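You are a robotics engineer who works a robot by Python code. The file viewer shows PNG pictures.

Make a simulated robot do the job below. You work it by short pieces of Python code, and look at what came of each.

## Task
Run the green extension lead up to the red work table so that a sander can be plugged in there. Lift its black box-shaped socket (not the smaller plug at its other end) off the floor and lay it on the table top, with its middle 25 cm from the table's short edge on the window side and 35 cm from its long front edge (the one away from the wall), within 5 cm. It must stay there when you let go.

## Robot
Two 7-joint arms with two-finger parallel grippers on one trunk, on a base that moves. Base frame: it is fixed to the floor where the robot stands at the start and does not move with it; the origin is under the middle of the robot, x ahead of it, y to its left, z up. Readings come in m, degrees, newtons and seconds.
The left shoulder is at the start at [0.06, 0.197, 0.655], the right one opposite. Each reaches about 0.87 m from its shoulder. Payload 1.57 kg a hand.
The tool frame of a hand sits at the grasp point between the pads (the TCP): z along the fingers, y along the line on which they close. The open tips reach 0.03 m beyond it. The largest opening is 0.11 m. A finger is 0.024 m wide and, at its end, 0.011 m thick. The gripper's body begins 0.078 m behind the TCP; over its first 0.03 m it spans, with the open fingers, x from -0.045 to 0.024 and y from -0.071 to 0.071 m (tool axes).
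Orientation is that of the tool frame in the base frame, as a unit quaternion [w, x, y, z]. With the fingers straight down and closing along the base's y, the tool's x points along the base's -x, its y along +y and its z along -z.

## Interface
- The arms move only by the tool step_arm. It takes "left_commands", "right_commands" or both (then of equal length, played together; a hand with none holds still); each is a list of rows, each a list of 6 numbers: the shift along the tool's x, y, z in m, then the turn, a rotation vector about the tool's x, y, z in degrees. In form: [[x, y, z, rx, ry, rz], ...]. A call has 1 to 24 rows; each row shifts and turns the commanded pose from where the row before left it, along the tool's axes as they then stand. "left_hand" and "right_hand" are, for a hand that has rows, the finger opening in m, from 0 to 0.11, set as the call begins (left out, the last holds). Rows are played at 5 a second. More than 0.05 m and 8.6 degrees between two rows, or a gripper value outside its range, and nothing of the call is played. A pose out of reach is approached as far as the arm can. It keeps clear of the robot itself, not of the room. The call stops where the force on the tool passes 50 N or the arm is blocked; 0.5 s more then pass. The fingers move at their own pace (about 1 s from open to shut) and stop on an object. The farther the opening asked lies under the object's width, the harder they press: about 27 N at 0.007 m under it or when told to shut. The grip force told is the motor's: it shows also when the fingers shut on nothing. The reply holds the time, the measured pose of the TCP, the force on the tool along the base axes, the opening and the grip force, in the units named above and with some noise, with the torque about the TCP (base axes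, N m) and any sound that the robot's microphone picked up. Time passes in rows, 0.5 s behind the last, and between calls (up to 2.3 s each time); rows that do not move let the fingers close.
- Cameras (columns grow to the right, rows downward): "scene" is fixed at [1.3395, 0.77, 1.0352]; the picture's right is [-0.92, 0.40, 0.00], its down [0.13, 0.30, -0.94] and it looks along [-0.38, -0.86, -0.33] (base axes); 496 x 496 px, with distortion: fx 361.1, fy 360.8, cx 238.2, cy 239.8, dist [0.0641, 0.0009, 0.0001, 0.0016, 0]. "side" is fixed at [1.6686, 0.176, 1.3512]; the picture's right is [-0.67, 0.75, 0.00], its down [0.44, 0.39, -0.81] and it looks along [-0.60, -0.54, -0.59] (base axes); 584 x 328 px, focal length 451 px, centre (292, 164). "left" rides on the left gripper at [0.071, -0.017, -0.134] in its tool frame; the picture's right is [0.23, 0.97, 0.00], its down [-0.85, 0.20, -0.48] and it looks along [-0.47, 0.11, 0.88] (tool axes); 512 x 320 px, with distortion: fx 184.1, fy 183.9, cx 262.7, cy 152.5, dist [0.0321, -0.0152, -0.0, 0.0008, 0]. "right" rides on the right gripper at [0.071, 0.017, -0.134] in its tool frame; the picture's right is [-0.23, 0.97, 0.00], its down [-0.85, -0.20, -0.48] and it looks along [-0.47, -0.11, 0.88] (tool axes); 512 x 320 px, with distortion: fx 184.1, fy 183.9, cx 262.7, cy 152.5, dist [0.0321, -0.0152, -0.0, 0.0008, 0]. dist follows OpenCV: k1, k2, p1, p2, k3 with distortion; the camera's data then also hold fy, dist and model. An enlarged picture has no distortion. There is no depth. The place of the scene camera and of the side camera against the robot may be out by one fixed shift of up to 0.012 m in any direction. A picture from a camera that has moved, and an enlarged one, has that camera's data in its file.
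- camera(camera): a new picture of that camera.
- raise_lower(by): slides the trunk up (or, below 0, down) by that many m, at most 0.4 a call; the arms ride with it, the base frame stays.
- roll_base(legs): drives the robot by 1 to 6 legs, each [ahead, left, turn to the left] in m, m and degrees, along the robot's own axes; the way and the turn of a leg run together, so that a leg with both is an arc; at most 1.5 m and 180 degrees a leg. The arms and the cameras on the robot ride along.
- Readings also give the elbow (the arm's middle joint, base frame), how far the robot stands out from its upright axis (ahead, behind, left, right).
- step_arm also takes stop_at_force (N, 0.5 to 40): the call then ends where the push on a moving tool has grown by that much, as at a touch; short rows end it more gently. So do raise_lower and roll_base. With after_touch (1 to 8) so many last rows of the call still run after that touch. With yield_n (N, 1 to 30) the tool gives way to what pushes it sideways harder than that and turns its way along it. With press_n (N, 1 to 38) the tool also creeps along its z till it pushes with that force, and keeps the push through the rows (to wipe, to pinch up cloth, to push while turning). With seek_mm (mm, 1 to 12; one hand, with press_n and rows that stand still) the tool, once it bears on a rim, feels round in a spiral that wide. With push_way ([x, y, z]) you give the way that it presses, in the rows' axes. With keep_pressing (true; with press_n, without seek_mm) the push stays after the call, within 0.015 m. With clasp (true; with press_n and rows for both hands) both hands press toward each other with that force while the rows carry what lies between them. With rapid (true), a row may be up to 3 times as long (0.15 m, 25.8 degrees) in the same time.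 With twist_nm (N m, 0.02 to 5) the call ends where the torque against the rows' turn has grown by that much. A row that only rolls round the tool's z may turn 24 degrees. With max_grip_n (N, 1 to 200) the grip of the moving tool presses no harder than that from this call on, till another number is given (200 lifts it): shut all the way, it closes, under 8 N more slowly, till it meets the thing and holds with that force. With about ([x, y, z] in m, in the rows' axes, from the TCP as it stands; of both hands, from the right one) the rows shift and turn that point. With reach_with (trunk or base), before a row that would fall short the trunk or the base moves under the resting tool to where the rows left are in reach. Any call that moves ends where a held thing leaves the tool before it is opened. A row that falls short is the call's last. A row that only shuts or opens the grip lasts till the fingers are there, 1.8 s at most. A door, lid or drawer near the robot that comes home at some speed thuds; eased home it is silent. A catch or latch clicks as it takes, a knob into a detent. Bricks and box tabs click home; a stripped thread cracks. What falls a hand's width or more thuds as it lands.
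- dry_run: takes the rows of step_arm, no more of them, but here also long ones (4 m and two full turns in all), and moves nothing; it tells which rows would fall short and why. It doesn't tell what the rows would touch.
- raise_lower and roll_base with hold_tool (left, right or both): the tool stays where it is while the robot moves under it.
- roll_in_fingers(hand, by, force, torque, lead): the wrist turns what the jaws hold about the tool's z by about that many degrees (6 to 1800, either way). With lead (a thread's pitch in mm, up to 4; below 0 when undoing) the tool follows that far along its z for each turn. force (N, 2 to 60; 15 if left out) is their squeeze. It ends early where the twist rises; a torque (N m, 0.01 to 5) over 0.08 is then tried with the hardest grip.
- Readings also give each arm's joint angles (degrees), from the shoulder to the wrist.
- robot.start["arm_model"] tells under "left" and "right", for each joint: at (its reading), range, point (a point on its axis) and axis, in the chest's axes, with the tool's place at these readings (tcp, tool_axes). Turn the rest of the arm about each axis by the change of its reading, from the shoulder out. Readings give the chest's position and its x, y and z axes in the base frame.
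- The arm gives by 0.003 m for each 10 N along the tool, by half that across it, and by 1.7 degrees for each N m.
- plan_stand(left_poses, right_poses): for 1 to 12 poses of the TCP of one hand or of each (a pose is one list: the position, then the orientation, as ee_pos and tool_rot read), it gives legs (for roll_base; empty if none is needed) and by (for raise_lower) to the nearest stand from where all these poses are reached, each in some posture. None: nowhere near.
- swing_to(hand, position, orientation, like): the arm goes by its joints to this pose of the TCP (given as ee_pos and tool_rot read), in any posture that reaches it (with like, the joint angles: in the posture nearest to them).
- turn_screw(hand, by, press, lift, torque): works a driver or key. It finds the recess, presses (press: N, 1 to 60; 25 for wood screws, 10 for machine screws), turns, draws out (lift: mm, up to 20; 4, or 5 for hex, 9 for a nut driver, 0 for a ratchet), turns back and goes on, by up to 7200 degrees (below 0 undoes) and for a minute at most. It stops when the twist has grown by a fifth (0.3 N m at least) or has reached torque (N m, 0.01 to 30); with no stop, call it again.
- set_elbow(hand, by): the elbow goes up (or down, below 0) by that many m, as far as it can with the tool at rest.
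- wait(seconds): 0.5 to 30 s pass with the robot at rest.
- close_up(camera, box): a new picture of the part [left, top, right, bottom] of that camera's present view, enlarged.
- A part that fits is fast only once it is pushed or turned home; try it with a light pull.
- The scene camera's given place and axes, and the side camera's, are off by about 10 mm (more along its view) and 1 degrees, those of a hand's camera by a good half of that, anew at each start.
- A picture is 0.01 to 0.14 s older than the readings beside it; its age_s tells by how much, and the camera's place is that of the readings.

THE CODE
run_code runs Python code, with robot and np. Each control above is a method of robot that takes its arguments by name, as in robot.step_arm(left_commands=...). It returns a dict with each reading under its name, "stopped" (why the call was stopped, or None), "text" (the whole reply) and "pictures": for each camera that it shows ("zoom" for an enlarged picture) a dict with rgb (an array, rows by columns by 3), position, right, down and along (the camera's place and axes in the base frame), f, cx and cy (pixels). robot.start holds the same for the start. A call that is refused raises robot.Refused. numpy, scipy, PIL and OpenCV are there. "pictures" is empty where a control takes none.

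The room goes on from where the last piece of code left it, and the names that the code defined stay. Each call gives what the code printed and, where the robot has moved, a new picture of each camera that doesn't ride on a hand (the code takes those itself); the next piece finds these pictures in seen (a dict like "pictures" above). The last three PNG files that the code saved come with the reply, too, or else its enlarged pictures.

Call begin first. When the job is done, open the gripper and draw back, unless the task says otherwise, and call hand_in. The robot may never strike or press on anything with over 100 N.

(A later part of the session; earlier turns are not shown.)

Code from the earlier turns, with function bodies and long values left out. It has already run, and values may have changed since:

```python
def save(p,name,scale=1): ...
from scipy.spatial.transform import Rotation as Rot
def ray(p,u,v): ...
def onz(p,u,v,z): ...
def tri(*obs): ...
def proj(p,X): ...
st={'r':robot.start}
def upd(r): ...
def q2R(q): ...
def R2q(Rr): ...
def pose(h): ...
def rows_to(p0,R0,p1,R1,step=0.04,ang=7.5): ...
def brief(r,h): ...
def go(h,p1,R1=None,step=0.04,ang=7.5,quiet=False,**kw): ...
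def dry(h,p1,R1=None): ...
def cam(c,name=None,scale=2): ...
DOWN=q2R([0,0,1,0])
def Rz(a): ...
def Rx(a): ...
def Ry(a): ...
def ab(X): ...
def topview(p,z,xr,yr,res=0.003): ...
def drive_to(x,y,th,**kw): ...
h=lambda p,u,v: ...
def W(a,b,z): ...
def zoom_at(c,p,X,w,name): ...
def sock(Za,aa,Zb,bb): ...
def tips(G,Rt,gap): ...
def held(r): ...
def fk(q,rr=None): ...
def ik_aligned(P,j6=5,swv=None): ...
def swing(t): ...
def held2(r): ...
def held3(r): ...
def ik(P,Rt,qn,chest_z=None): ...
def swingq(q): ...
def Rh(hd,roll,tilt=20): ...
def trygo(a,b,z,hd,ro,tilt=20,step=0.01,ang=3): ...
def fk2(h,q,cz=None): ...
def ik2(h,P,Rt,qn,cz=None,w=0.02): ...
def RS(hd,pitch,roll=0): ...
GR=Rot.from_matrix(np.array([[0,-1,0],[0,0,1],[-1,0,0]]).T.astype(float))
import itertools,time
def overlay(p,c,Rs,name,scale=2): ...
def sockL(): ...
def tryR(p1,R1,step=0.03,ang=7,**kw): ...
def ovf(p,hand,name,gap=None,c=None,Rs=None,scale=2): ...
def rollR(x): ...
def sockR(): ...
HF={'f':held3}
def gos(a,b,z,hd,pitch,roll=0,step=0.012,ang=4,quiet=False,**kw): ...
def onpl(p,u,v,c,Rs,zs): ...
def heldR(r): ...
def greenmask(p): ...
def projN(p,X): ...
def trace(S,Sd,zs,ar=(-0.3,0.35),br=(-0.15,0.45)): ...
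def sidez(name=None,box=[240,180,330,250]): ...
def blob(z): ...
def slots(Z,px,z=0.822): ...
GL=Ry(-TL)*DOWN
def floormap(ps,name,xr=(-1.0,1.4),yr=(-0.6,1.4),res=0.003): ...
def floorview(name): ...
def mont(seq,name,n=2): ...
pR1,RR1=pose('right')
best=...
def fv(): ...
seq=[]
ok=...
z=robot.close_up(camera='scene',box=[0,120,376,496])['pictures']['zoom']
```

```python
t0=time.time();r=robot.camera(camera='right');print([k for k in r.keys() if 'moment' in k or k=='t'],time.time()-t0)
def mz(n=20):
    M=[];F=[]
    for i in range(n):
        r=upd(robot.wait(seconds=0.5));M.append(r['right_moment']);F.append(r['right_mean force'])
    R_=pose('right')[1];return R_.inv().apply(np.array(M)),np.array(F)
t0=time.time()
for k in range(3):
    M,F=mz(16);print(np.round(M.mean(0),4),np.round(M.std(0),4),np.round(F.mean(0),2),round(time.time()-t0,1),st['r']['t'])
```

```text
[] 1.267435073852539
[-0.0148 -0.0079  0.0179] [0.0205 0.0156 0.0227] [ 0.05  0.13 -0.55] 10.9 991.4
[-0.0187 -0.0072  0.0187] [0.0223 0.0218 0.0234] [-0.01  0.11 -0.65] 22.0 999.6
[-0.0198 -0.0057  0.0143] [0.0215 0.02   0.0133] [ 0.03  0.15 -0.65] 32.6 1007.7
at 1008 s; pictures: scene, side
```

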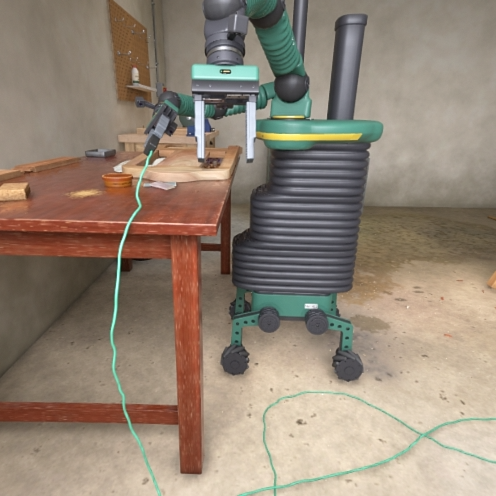

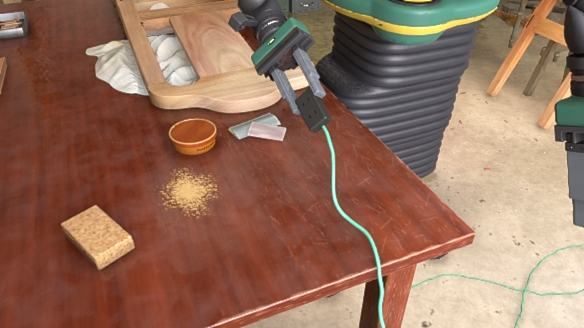

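```python
TQ=[]
def mz(n=48,tag=None,hand='right'):
    M=[];F=[];ML=[]
    for i in range(n):
        r=upd(robot.wait(seconds=0.5));M.append(r[hand+'_moment']);F.append(r[hand+'_mean force']);ML.append(r[('left' if hand=='right' else 'right')+'_moment'])
    R_=pose(hand)[1];M=R_.inv().apply(np.array(M))
    print(tag,'M tool',np.round(M.mean(0),4),'+-',round(0.02/np.sqrt(n),4),'F',np.round(np.mean(F,0),2),'other',np.round(np.mean(ML,0),4));TQ.append((tag,M.mean(0)))
    return M.mean(0),np.mean(F,0)
seq=[]
for x in (330,270):
    ok=ok and rollR(x)
    if ok: mz(48,x);seq.append(fv())
mont(seq,'m.png')
```

```text
t 1010.5 stopped None | right [1.1331, -0.2751, 0.9649] [-0.548, 0.743, -0.383, -0.025] F [0.2, 0.6, -1.5] gap 0.0393 grip 27.0 J [-18.2, 99.0, 94.1, 57.3, -65.6, 26.6, -97.9] elbow [0.8082, -0.6944, 1.0764]
330 M tool [-0.0276  0.0236  0.0066] +- 0.0029 F [ 0.09  0.32 -0.69] other [-0.0035  0.0006 -0.0027]
t 1037.5 stopped None | right [1.1339, -0.2746, 0.967] [0.466, -0.45, 0.701, 0.298] F [0.9, 0.8, -1.2] gap 0.0391 grip 26.0 J [-18.3, 95.4, 86.3, 57.3, -52.3, 22.2, -44.4] elbow [0.8117, -0.6926, 1.099]
270 M tool [0.0027 0.047  0.0125] +- 0.0029 F [ 0.21  0.47 -0.87] other [-0.0025 -0.0029  0.001 ]
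at 1062 s; pictures: scene, side, m.png
```

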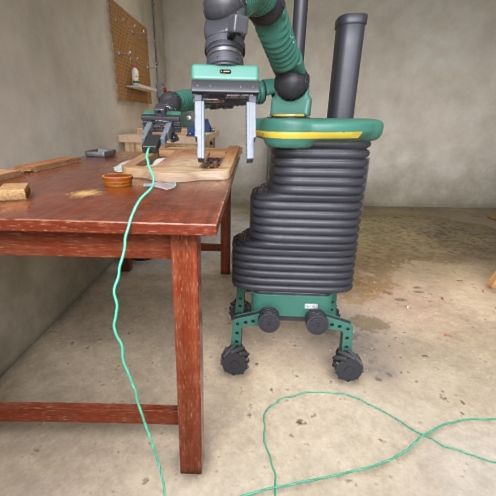

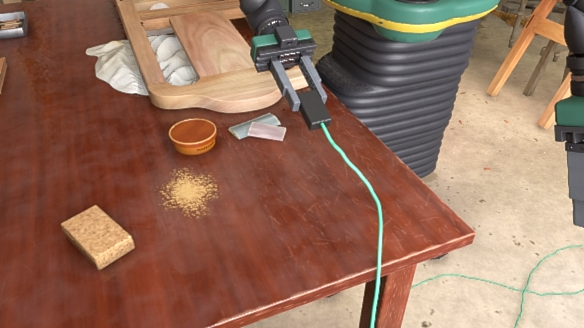

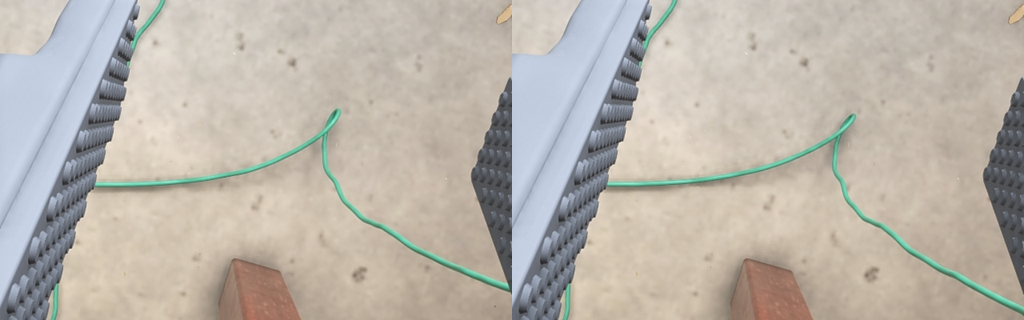

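```python
seq=[]
for x in (210,150,90):
    ok=ok and rollR(x)
    if ok: mz(48,x);seq.append(fv())
mont(seq,'m.png')
```

```text
t 1064.6 stopped None | right [1.1344, -0.2764, 0.9656] [0.25, -0.039, 0.832, 0.493] F [-1.0, 0.5, -1.9] gap 0.039 grip 26.7 J [-19.0, 90.0, 76.3, 56.9, -29.8, 19.3, 2.7] elbow [0.8116, -0.69, 1.1231]
210 M tool [0.0516 0.0418 0.0025] +- 0.0029 F [ 0.21  0.52 -0.95] other [0.0019 0.0035 0.0002]
t 1091.6 stopped None | right [1.1335, -0.276, 0.9692] [-0.027, 0.382, 0.74, 0.553] F [0.2, 0.4, 0.2] gap 0.039 grip 25.9 J [-20.4, 85.6, 68.2, 57.1, -10.1, 17.6, 50.4] elbow [0.8109, -0.6858, 1.1392]
150 M tool [ 0.0464 -0.0003  0.0053] +- 0.0029 F [ 0.17  0.57 -0.83] other [ 0.0023 -0.0021 -0.0031]
t 1118.6 stopped None | right [1.134, -0.2761, 0.9667] [-0.299, 0.701, 0.45, 0.465] F [-0.1, -0.4, 0.4] gap 0.039 grip 25.9 J [-22.9, 81.1, 58.2, 56.8, 15.9, 17.7, 93.2] elbow [0.8099, -0.6739, 1.1547]
90 M tool [ 0.0097 -0.0154 -0.0008] +- 0.0029 F [ 0.14  0.35 -0.65] other [-0.0023 -0.0019 -0.0025]
at 1143 s; pictures: scene, side, m.png
```

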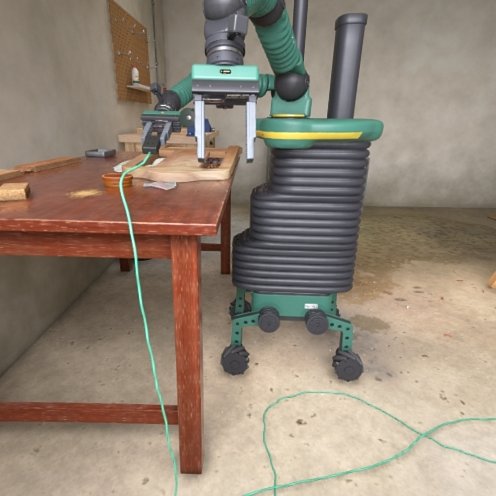

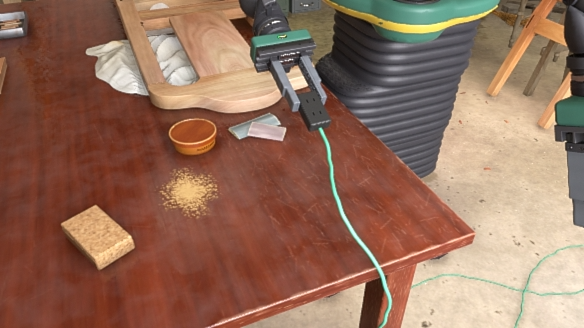

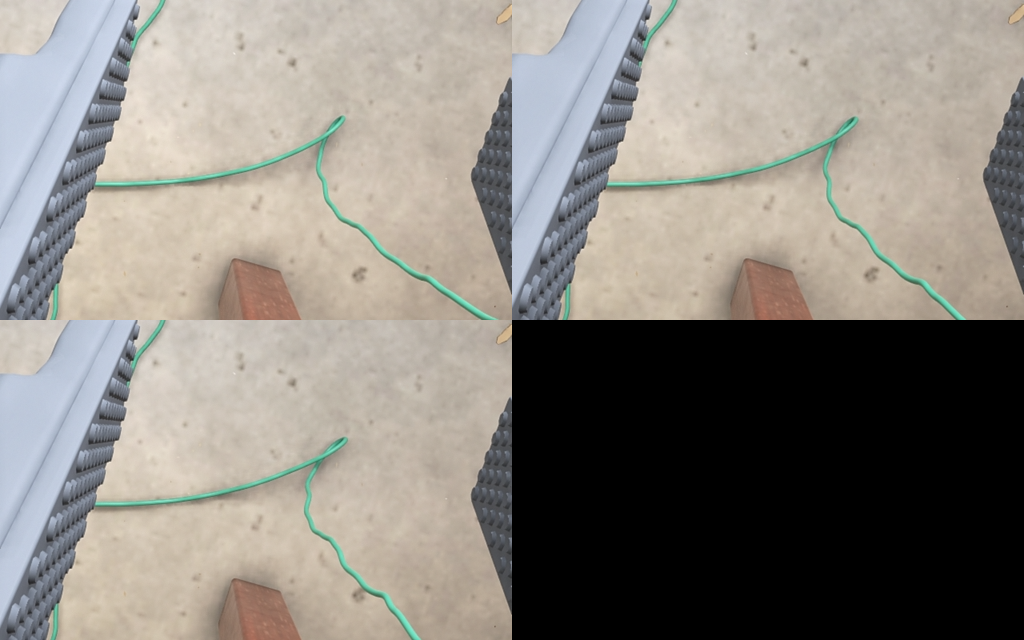

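```python
def sockR2(s=0.038):
    p,R_=pose('right');Rs=R_*(Rx(-90)*GR).inv();return p-Rs.apply([s,0,0]),Rs
cH,RsH=sockR2();print(ab(cH),cH[2],RsH.as_euler('ZYX',degrees=True))
def tryL(p1,R1,step=0.02,ang=6,**kw):
    p0,R0=pose('left');rows=rows_to(p0,R0,p1,R1,0.05,8)
    t=robot.dry_run(left_commands=rows)['text']
    if 'every row' not in t: print(t);return False
    r=go('left',p1,R1,step=step,ang=ang,**kw);return not r['stopped']
oL=np.array([-0.011,0,0.0235])
ok=trygo(-0.02,0.0,1.07,-112,0,-15,step=0.025,ang=6)
ok=ok and trygo(0.13,0.08,1.09,-114,0,5,step=0.025,ang=6)
ok=ok and tryL(cH+RsH.apply(oL+[0,0,0.075]),RsH*GL,left_hand=0.056)
print(ok)
La=cam('left');Za=zoom_at('left',La,cH,150,'Za.png')
```

```text
[0.2445 0.1913] 0.9520861224546948 [-114.5899  -22.9445    0.1017]
t 1144.8 stopped None | left [1.0857, 0.0767, 1.0689] [-0.075, 0.822, 0.555, 0.109] F [0.3, 0.4, -0.3] gap 0.0702 grip 0.1 J [62.7, 36.3, -8.6, 70.0, -1.5, 60.1, -154.4] elbow [0.839, -0.2006, 1.3587]
t 1146.8 stopped None | left [1.0975, -0.0948, 1.0899] [0.023, 0.838, 0.543, -0.036] F [0.2, -0.2, -0.2] gap 0.0702 grip 0.0 J [55.1, 30.8, -2.6, 73.3, 4.0, 79.8, -146.3] elbow [0.839, -0.2389, 1.3767]
t 1148.6 stopped None | left [1.168, -0.1973, 1.0398] [0.123, 0.819, 0.529, -0.188] F [0.6, 0.9, -0.3] gap 0.0561 grip 0.0 J [51.0, 53.3, 4.4, 47.7, 14.5, 97.7, -136.6] elbow [0.9188, -0.2182, 1.2846]
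True
at 1149 s; pictures: scene, side, Za.png
```

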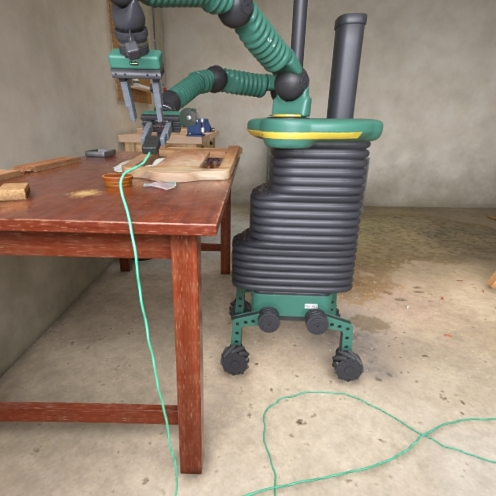

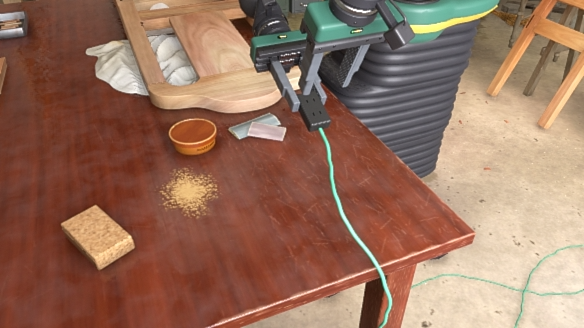

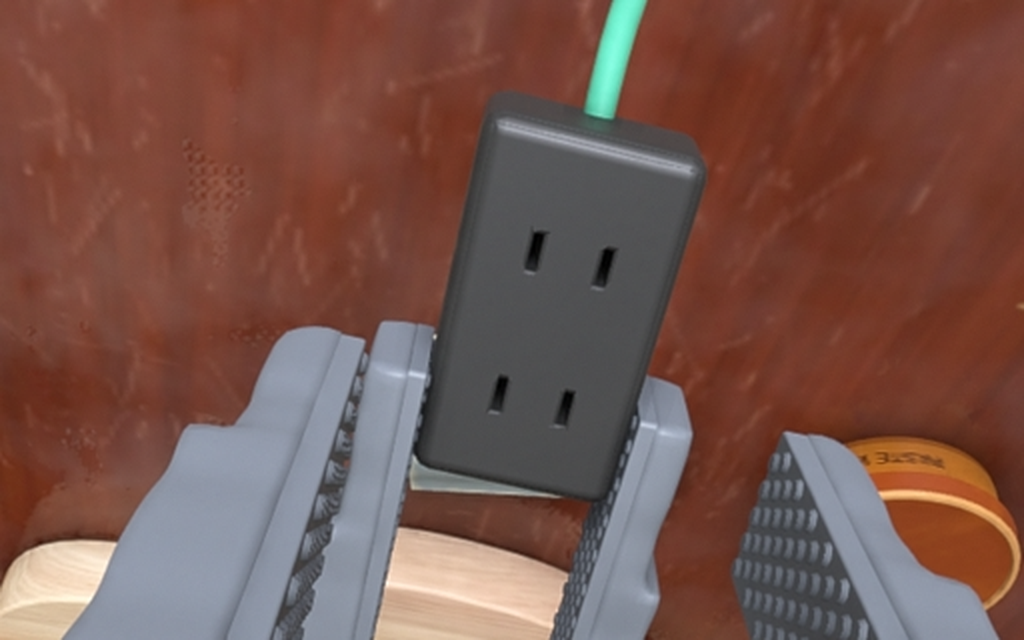

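```python
Q=np.array([onpl(Za,u/2,v/2,cH,RsH,0.011) for u,v in [(537,251),(605,268),(500,394),(566,408)]]);print(np.round(Q,4),Q.mean(0))
print('tips',onpl(Za,420/2,372/2,cH,RsH,0.012),onpl(Za,650/2,422/2,cH,RsH,0.012))
sR=0.038-(Q.mean(0)[0]+0.002);print(sR)
cH,RsH=sockR2(sR)
oL=np.array([min(-0.011,sR-0.03-0.0135-0.006),0,0.0232]);print(oL)
ok=tryL(cH+RsH.apply(oL+[0,0,0.03]),RsH*GL,step=0.01)
ok=ok and tryL(cH+RsH.apply(oL),RsH*GL,step=0.005,stop_at_force=4)
if ok:
    r=upd(robot.step_arm(left_commands=[[0]*6]*6,left_hand=0.0));brief(r,'left');brief(r,'right')
    La=cam('left');Za=zoom_at('left',La,cH,170,'Za.png')
    if held(r):
        cH,RsH=sockR2(sR);p,R_=pose('left');oL=RsH.inv().apply(p-cH);print('oL',oL,(RsH.inv()*R_*GL.inv()).as_rotvec(degrees=True));oL[1]=0
        r=upd(robot.step_arm(right_commands=[[0]*6]*3,right_hand=0.046));brief(r,'left')
        if held(r):
            HF['f']=held
            pR,RRc=pose('right')
            r=go('right',pR+RRc.apply([0,0,-0.05]),RRc,step=0.01)
            r=go('right',pR+RRc.apply([0,0,-0.16]),RRc,step=0.03);brief(r,'left')
La=cam('left');Zb=zoom_at('left',La,cH,170,'Zb.png')
```

```text
[[-0.0187 -0.0005  0.011 ]
 [-0.0185  0.0122  0.011 ]
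 [ 0.0103 -0.0007  0.011 ]
 [ 0.0102  0.0123  0.011 ]] [-0.0042  0.0058  0.011 ]
tips [ 0.009  -0.0164  0.012 ] [0.0088 0.0286 0.012 ]
0.040174798191840715
[-0.011   0.      0.0232]
t 1150.0 stopped None | left [1.1632, -0.2166, 0.9937] [0.124, 0.82, 0.525, -0.189] F [-0.4, -0.1, 0.0] gap 0.0561 grip 0.1 J [50.2, 52.4, 5.0, 57.8, 14.3, 88.6, -138.1] elbow [0.9178, -0.2256, 1.2895]
t 1151.6 stopped None | left [1.1562, -0.2248, 0.9686] [0.121, 0.821, 0.526, -0.187] F [0.6, 0.0, 0.0] gap 0.0561 grip 0.1 J [48.5, 52.0, 2.7, 63.4, 15.9, 83.4, -139.7] elbow [0.9197, -0.2307, 1.2937]
t 1153.2 stopped None | left [1.1582, -0.2242, 0.9695] [0.122, 0.82, 0.525, -0.19] F [0.0, -0.5, -1.0] gap 0.0388 grip 26.6 J [48.5, 52.4, 2.8, 62.7, 15.8, 84.0, -139.6] elbow [0.9236, -0.2311, 1.2897]
t 1153.2 stopped None | right [1.1342, -0.2759, 0.9669] [-0.298, 0.701, 0.45, 0.466] F [-0.4, 0.5, -0.7] gap 0.039 grip 26.2 J [-23.1, 81.2, 58.2, 56.6, 15.9, 17.7, 93.1] elbow [0.8111, -0.6708, 1.1583]
oL [-0.0113  0.0002  0.0245] [-0.0809 -0.2828 -0.0406]
t 1154.2 stopped None | left [1.1562, -0.2234, 0.9684] [0.121, 0.821, 0.526, -0.188] F [-0.2, 1.3, -0.5] gap 0.0388 grip 26.8 J [48.5, 52.2, 2.8, 63.1, 15.8, 83.7, -139.6] elbow [0.922, -0.2301, 1.29]
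t 1156.0 stopped None | right [1.1159, -0.3173, 0.9865] [-0.299, 0.701, 0.451, 0.465] F [0.8, 0.8, 0.3] gap 0.0462 grip 0.1 J [-13.0, 76.5, 61.0, 71.2, 16.8, 14.2, 90.9] elbow [0.8067, -0.7256, 1.1869]
t 1157.3 stopped None | right [1.0718, -0.4101, 1.029] [-0.299, 0.702, 0.45, 0.465] F [-0.4, 0.1, 0.3] gap 0.0462 grip 0.1 J [6.8, 68.3, 66.7, 92.5, 18.6, 13.5, 88.1] elbow [0.7641, -0.818, 1.2315]
t 1157.3 stopped None | left [1.1567, -0.2247, 0.9699] [0.121, 0.821, 0.526, -0.188] F [-0.1, 0.3, -0.7] gap 0.0388 grip 26.7 J [48.6, 52.4, 2.8, 62.7, 15.8, 84.0, -139.6] elbow [0.9202, -0.2318, 1.2905]
at 1157 s; pictures: scene, side, Za.png, Zb.png
```

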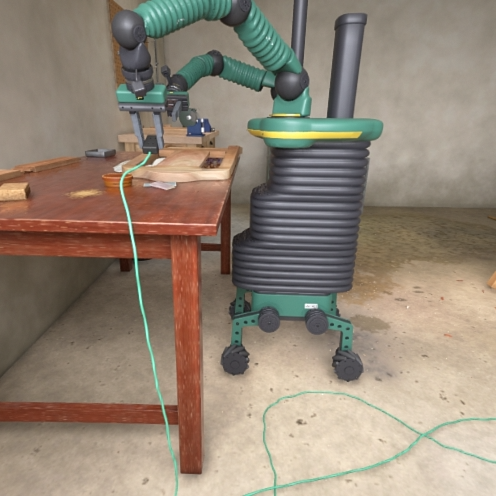

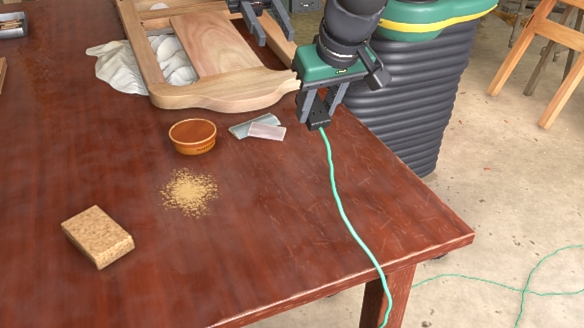

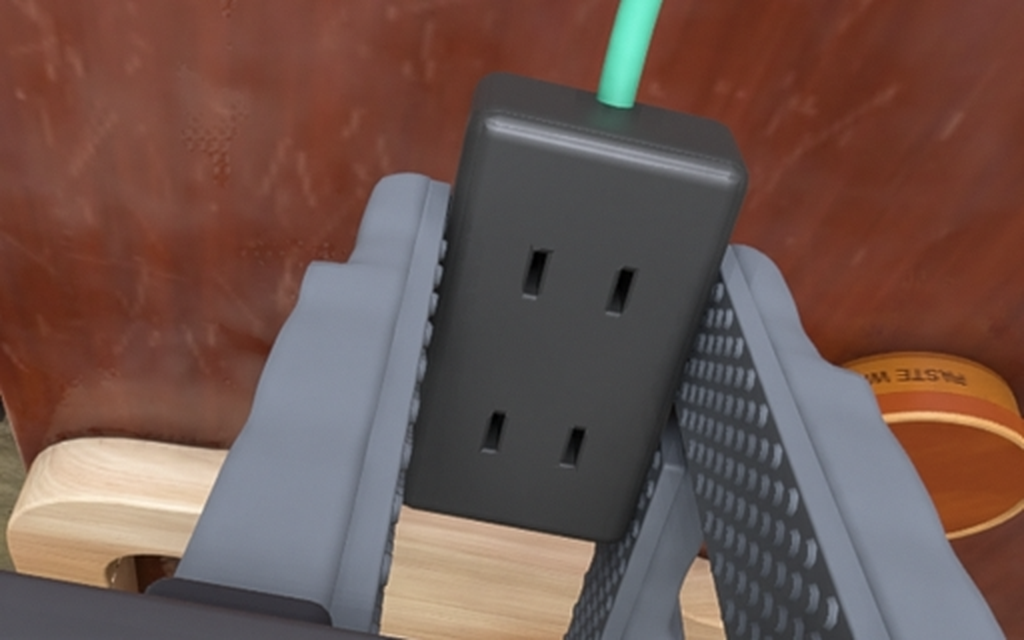

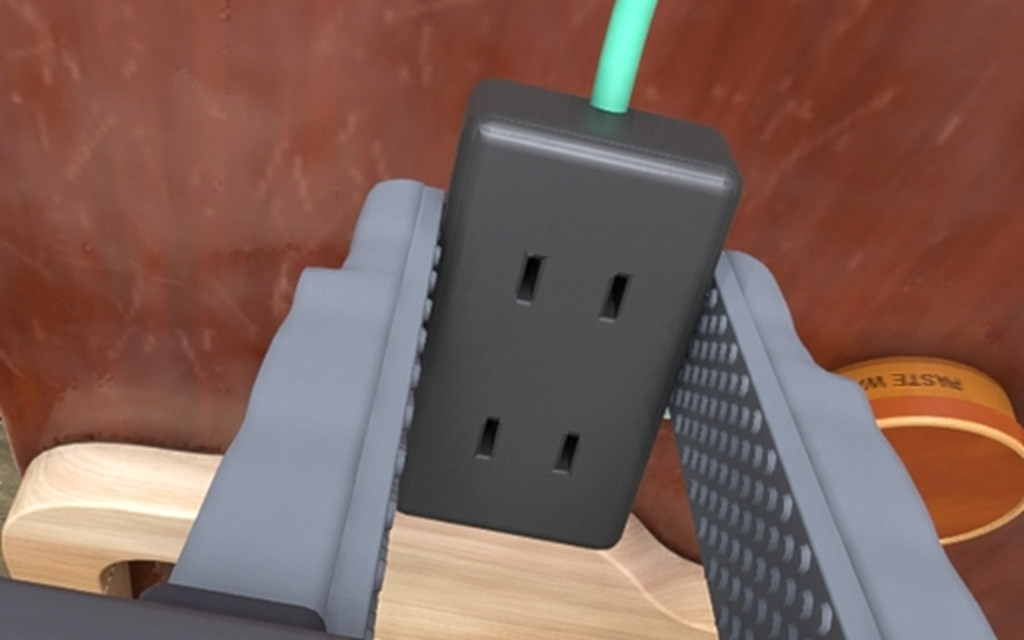

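```python
ok=tryR(W(0.62,0.16,1.10),pose('right')[1])
ok=ok and tryR(W(0.88,0.15,1.08),Rz(-10)*DOWN)
ok=ok and gos(0.245,0.25,0.92,-100,13,step=0.008,ang=3)
ok=ok and gos(0.25,0.315,0.865,-80,4,step=0.008,ang=3)
ok=ok and gos(0.25,0.348,0.817,-63,0,step=0.006,ang=3)
print(ok)
def lead_load(n=64):
    M,F=mz(n,'L','left');p,R_=pose('left');c,Rs=sockL()
    Mb=R_.apply(M)+np.cross(p-c,F)
    print('about centre, socket axes: M',np.round(Rs.inv().apply(Mb),4),'F',np.round(Rs.inv().apply(F),2))
if ok: lead_load()
S=cam('scene');Sd=cam('side')
z=robot.close_up(camera='scene',box=[0,120,376,496])['pictures']['zoom'];save(z,'z1.png',2)
z2=zoom_at('side',Sd,W(0.15,0.28,0.82),300,'z2.png')
```

```text
t 1159.3 stopped None | right [0.961, -0.5709, 1.0996] [-0.298, 0.702, 0.45, 0.465] F [0.4, -0.5, 0.3] gap 0.0462 grip 0.1 J [46.7, 56.9, 81.4, 117.6, 18.5, 26.1, 87.8] elbow [0.6092, -0.9276, 1.294]
t 1163.9 stopped None | right [0.8459, -0.8031, 1.0787] [-0.001, 0.087, 0.996, -0.001] F [-0.9, 0.0, -0.6] gap 0.0462 grip 0.1 J [61.3, 39.0, 93.3, 110.6, -40.4, 76.2, 28.5] elbow [0.5451, -0.8786, 1.3716]
t 1165.8 stopped None | left [1.2043, -0.2527, 0.9419] [0.088, 0.758, 0.637, -0.105] F [-0.2, 0.3, 0.3] gap 0.0388 grip 26.8 J [40.5, 52.8, -1.0, 64.6, 16.1, 70.2, -121.7] elbow [0.9343, -0.2629, 1.289]
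t 1168.5 stopped None | left [1.2548, -0.2885, 0.8882] [0.049, 0.641, 0.765, -0.041] F [-0.2, 0.3, 0.1] gap 0.0388 grip 26.5 J [29.8, 61.7, -7.5, 56.4, 15.7, 62.5, -94.7] elbow [0.9621, -0.3103, 1.2432]
t 1170.9 stopped None | left [1.2855, -0.3048, 0.8428] [0.02, 0.522, 0.853, -0.014] F [0.1, 0.7, 0.2] gap 0.0388 grip 27.1 J [25.4, 74.5, -12.6, 39.6, 16.1, 65.9, -72.2] elbow [0.9793, -0.3271, 1.1773]
True
L M tool [-0.0014  0.0271  0.0214] +- 0.0025 F [-0.06  0.72  0.  ] other [ 0.0019  0.0042 -0.0063]
about centre, socket axes: M [-0.0042  0.0108 -0.0244] F [-0.66  0.27  0.  ]
at 1204 s; pictures: scene, side, z1.png, z2.png
```

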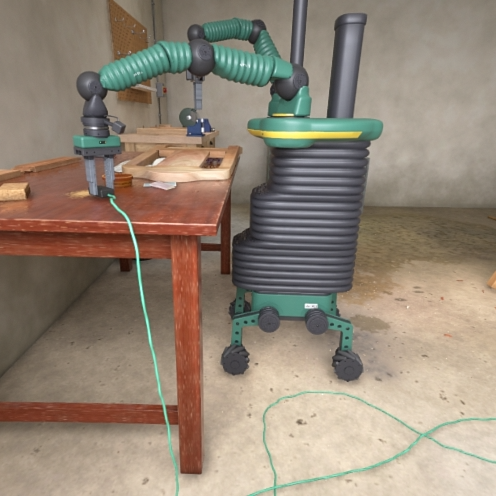

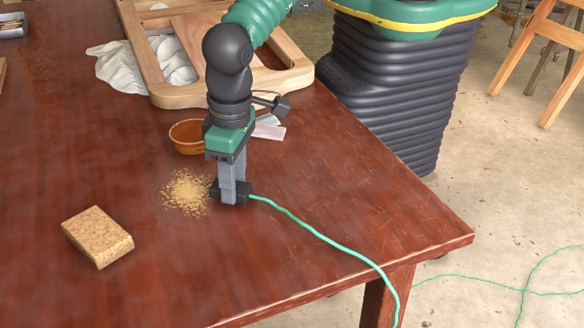

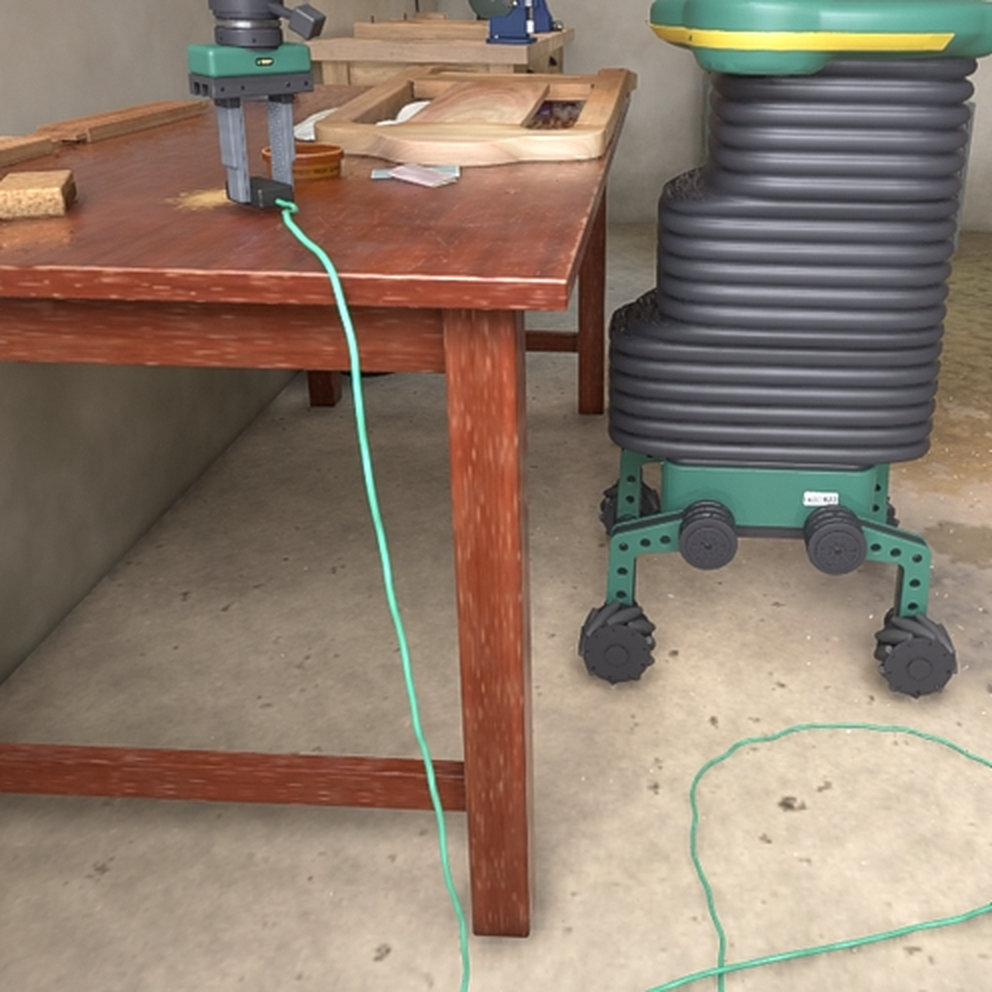

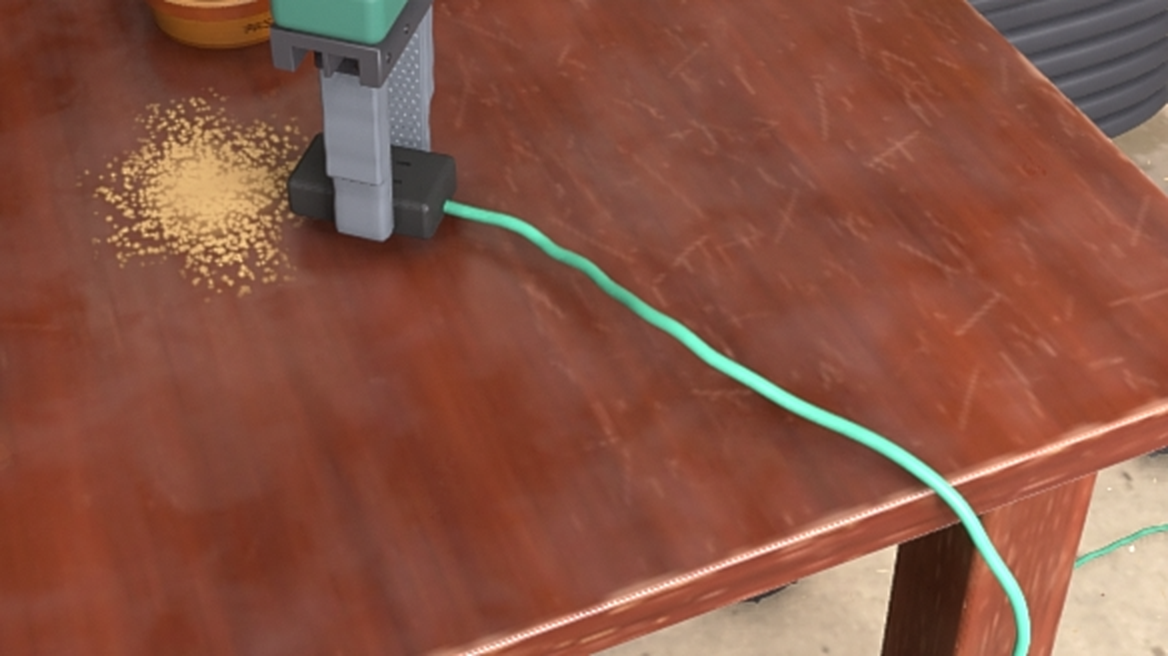

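```python
ok=gos(0.272,0.358,0.819,-76,0,step=0.004,ang=2.5)
ok=ok and gos(0.247,0.346,0.815,-78,0,step=0.003,ang=2.5)
if ok: lead_load()
S=cam('scene');Sd=cam('side')
z1=zoom_at('scene',S,W(0.15,0.28,0.80),140,'z1.png')
z2=zoom_at('side',Sd,W(0.15,0.28,0.82),300,'z2.png')
```

```text
t 1205.2 stopped None | left [1.2843, -0.3292, 0.8428] [0.02, 0.615, 0.788, -0.015] F [0.8, 1.1, -0.6] gap 0.0388 grip 27.3 J [24.0, 74.5, -10.3, 39.4, 14.0, 66.1, -82.3] elbow [0.9796, -0.3388, 1.1813]
t 1207.8 stopped None | left [1.285, -0.2998, 0.8401] [0.021, 0.629, 0.777, -0.017] F [0.4, 0.4, 0.2] gap 0.0388 grip 26.5 J [27.2, 76.0, -9.7, 36.8, 13.6, 67.2, -86.8] elbow [0.9776, -0.3176, 1.1679]
L M tool [-0.0048  0.0306  0.0114] +- 0.0025 F [-0.04  0.14 -0.03] other [-0.0023 -0.0033  0.0014]
about centre, socket axes: M [ 0.0056  0.0268 -0.011 ] F [-0.14 -0.01 -0.03]
at 1241 s; pictures: scene, side, z1.png, z2.png
```

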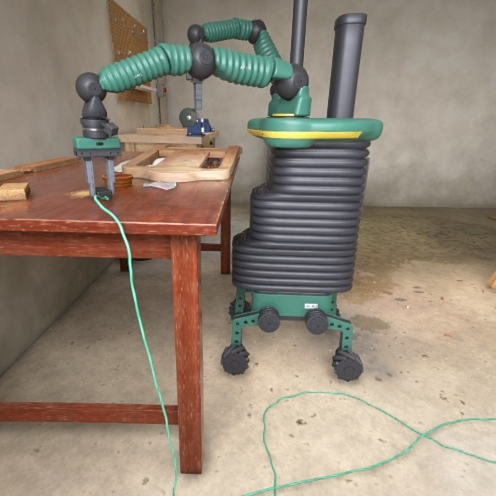

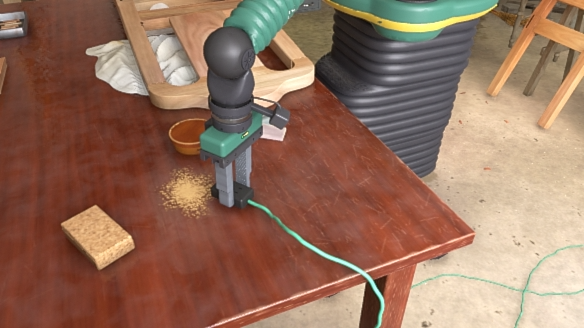

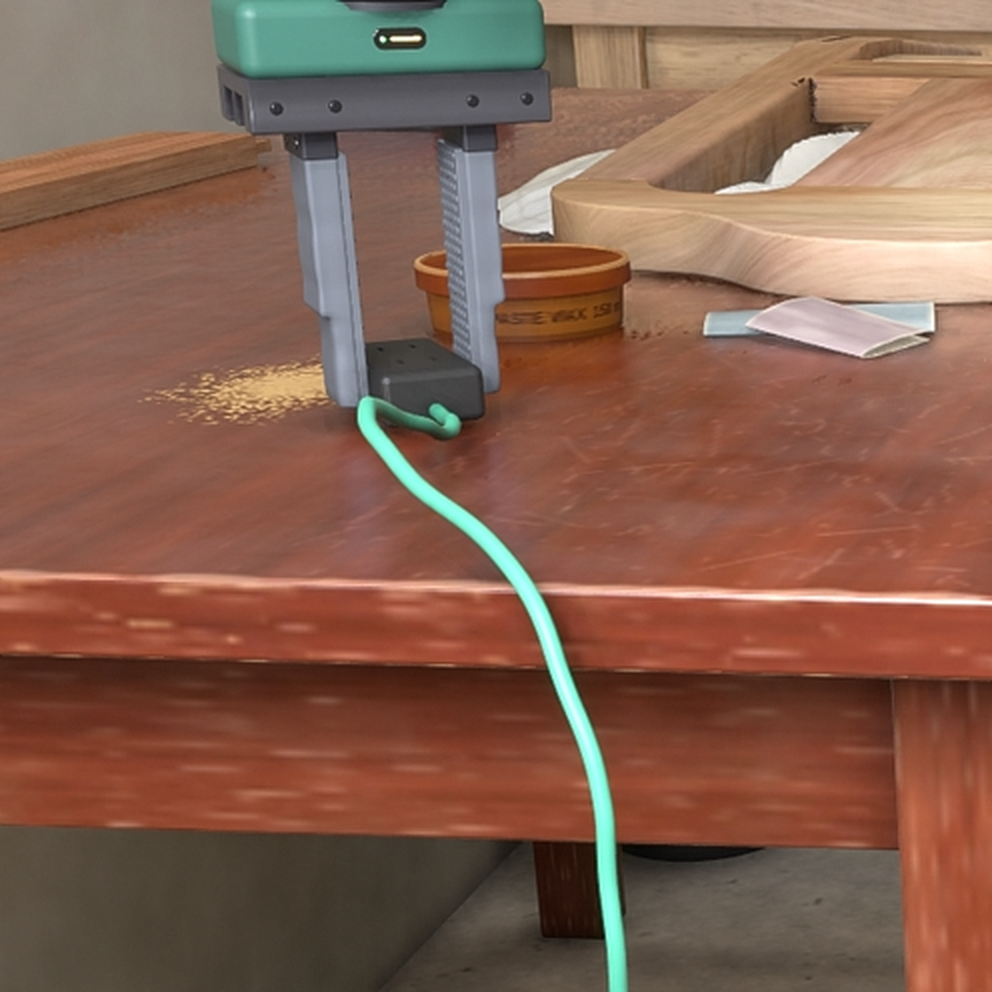

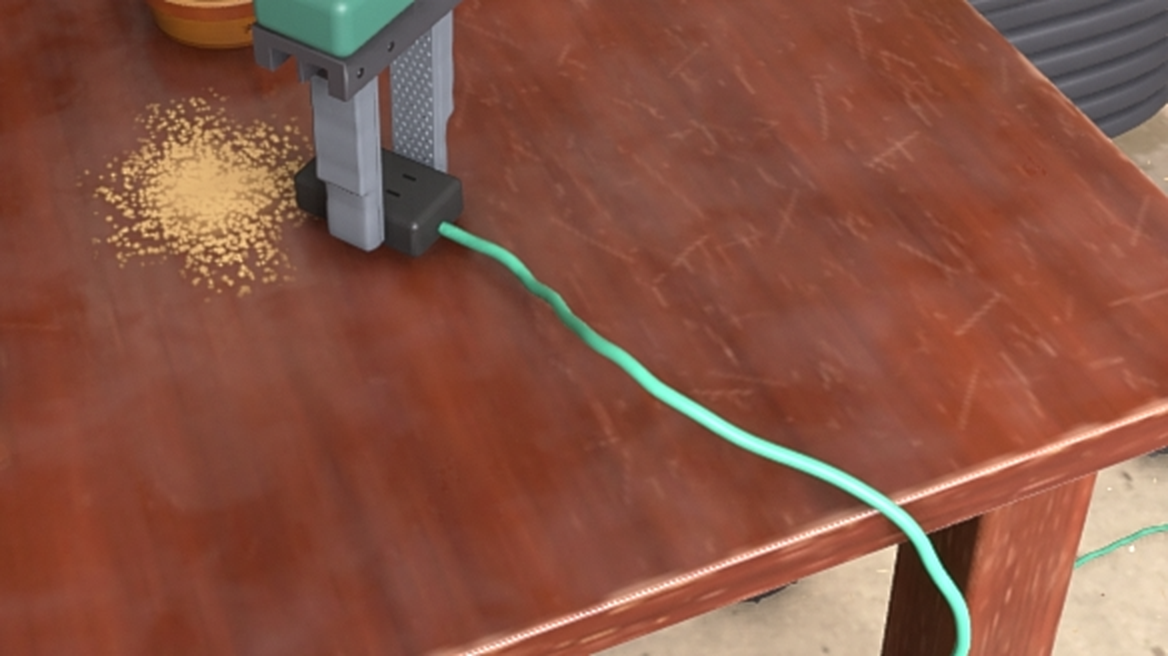

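```python
ok=gos(0.292,0.366,0.819,-78,0,step=0.004,ang=2.5)
ok=ok and gos(0.262,0.353,0.816,-80,0,step=0.003,ang=2.5)
Rs=RS(-80,0)
if ok:
    r=go('left',W(0.259,0.352,0.8085)+Rs.apply(oL),Rs*GL,step=0.002,stop_at_force=2.5)
    c,R_=sockL();print(ab(c),c[2],R_.as_euler('ZYX',degrees=True))
    S=cam('scene');z0=zoom_at('scene',S,c,70,'z0.png')
    r=upd(robot.step_arm(left_commands=[[0]*6]*3,left_hand=0.0365));brief(r,'left')
    r=upd(robot.step_arm(left_commands=[[0]*6]*3,left_hand=0.0415));brief(r,'left')
    z1=zoom_at('scene',S,c,70,'z1.png')
    La=cam('left');Za=zoom_at('left',La,c,190,'Za.png')
```

```text
t 1243.6 stopped None | left [1.2874, -0.3494, 0.8423] [0.022, 0.629, 0.777, -0.016] F [0.1, 0.7, -0.2] gap 0.0388 grip 26.8 J [22.5, 75.1, -9.5, 38.3, 13.2, 66.4, -82.1] elbow [0.9831, -0.3458, 1.1739]
t 1246.2 stopped None | left [1.2839, -0.3182, 0.8399] [0.018, 0.643, 0.765, -0.018] F [-0.1, 0.6, -0.6] gap 0.0388 grip 26.7 J [25.7, 75.4, -9.0, 37.8, 12.7, 67.1, -87.0] elbow [0.9806, -0.3291, 1.1706]
t 1247.7 stopped stopped in row 5 (left hand): the force on the tool changed by as much as was asked; the commanded pose now lies on the row's line, as far along as the tool got | left [1.2861, -0.3159, 0.8368] [0.018, 0.643, 0.765, -0.018] F [0.3, 0.3, 0.1] gap 0.0388 grip 26.9 J [26.0, 76.7, -9.0, 35.8, 12.6, 67.8, -86.9] elbow [0.98, -0.3272, 1.1669]
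[0.2609 0.3525] 0.8122707911927255 [-80.1024   0.0925  -0.2518]
t 1248.5 stopped None | left [1.2857, -0.3159, 0.8369] [0.02, 0.643, 0.766, -0.016] F [0.1, -0.2, 0.3] gap 0.0393 grip 11.7 J [25.9, 76.0, -8.9, 37.3, 12.7, 66.8, -87.2] elbow [0.9858, -0.328, 1.1683]
t 1249.2 stopped None | left [1.2866, -0.3155, 0.8371] [0.02, 0.643, 0.765, -0.018] F [0.0, 1.2, 0.2] gap 0.042 grip 2.2 J [26.1, 76.7, -8.9, 35.8, 12.6, 67.7, -87.0] elbow [0.9821, -0.3265, 1.1685]
at 1250 s; pictures: scene, side, z0.png, z1.png, Za.png
```

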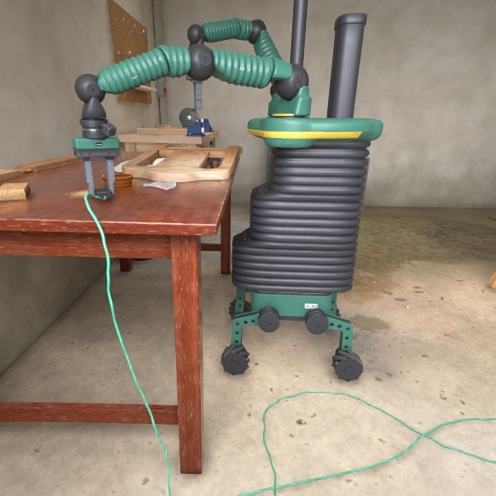

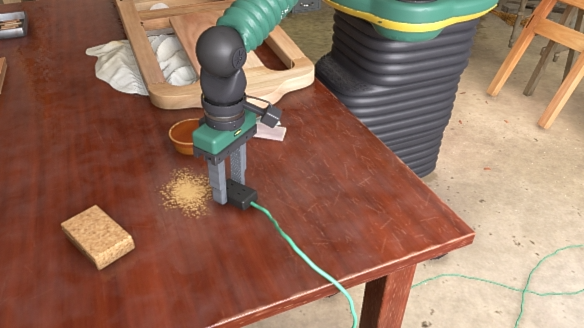

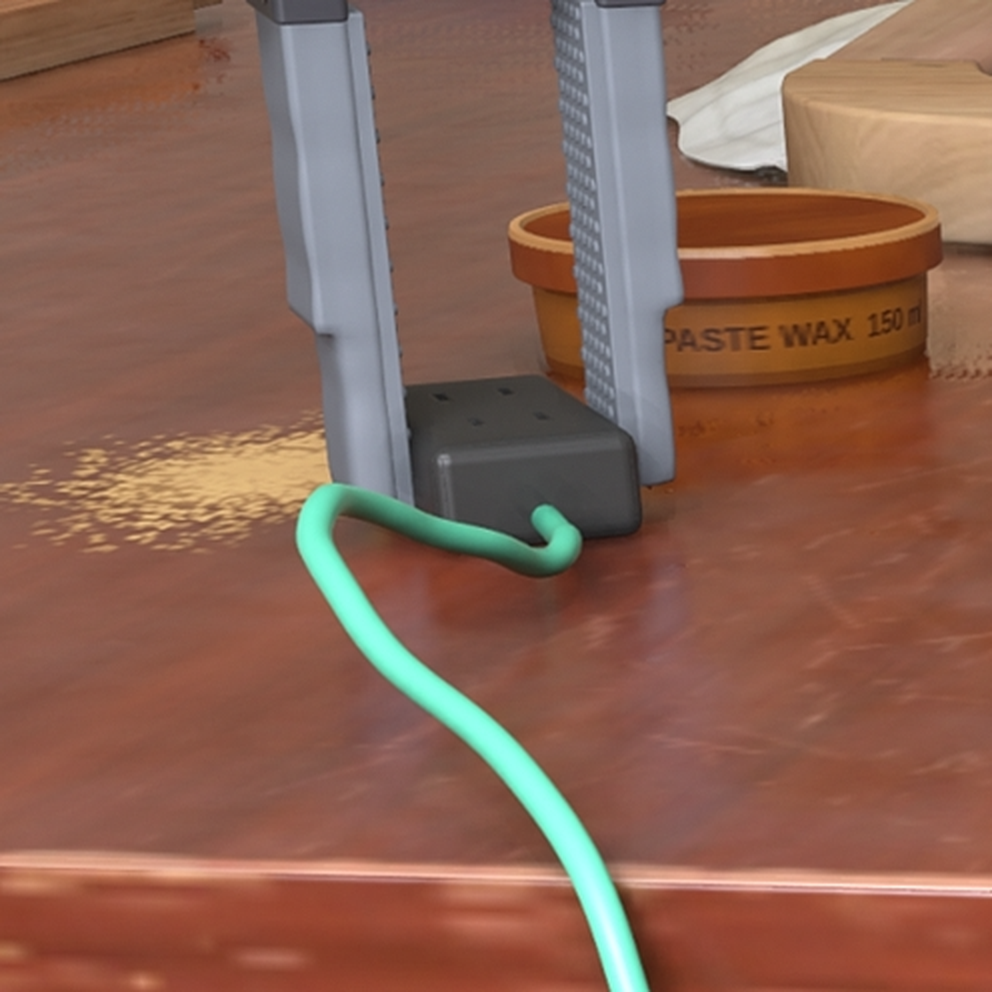

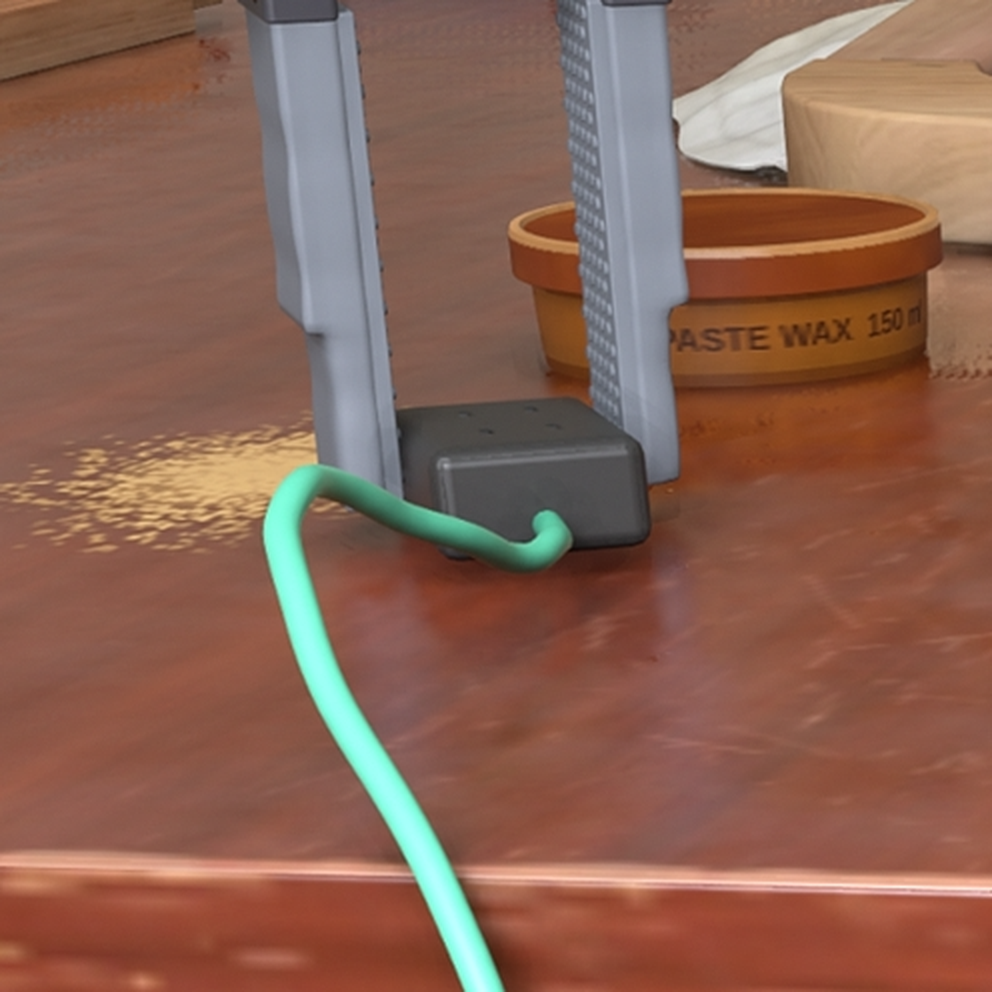

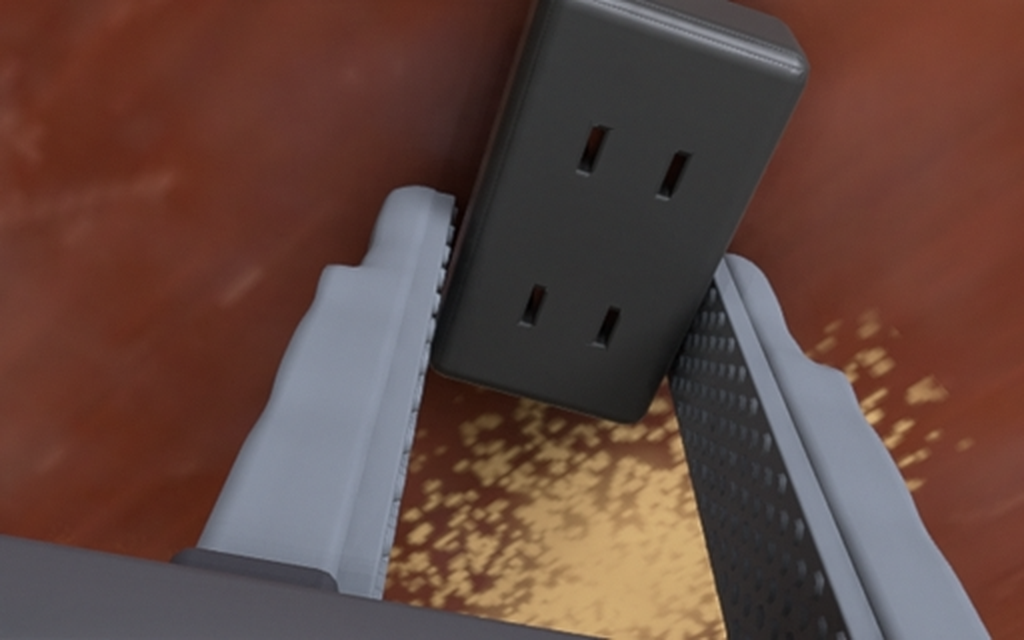

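```python
r=upd(robot.wait(seconds=2));brief(r,'left')
pl=cam('left','l.png',2)
z=sidez('s.png',[200,140,400,300]);
ps=cam('scene','sc.png',2)
print(sockL()[0],ab(sockL()[0]))
```

```text
t 1252.7 stopped None | left [1.2866, -0.3155, 0.8371] [0.02, 0.643, 0.765, -0.018] F [0.4, 0.7, -0.3] gap 0.042 grip 2.0 J [26.1, 76.7, -8.9, 35.8, 12.6, 67.7, -87.0] elbow [0.9821, -0.3265, 1.1685]
[ 1.2885 -0.3267  0.8126] [0.2603 0.3529]
at 1253 s; pictures: scene, side, l.png, s.png, sc.png
```

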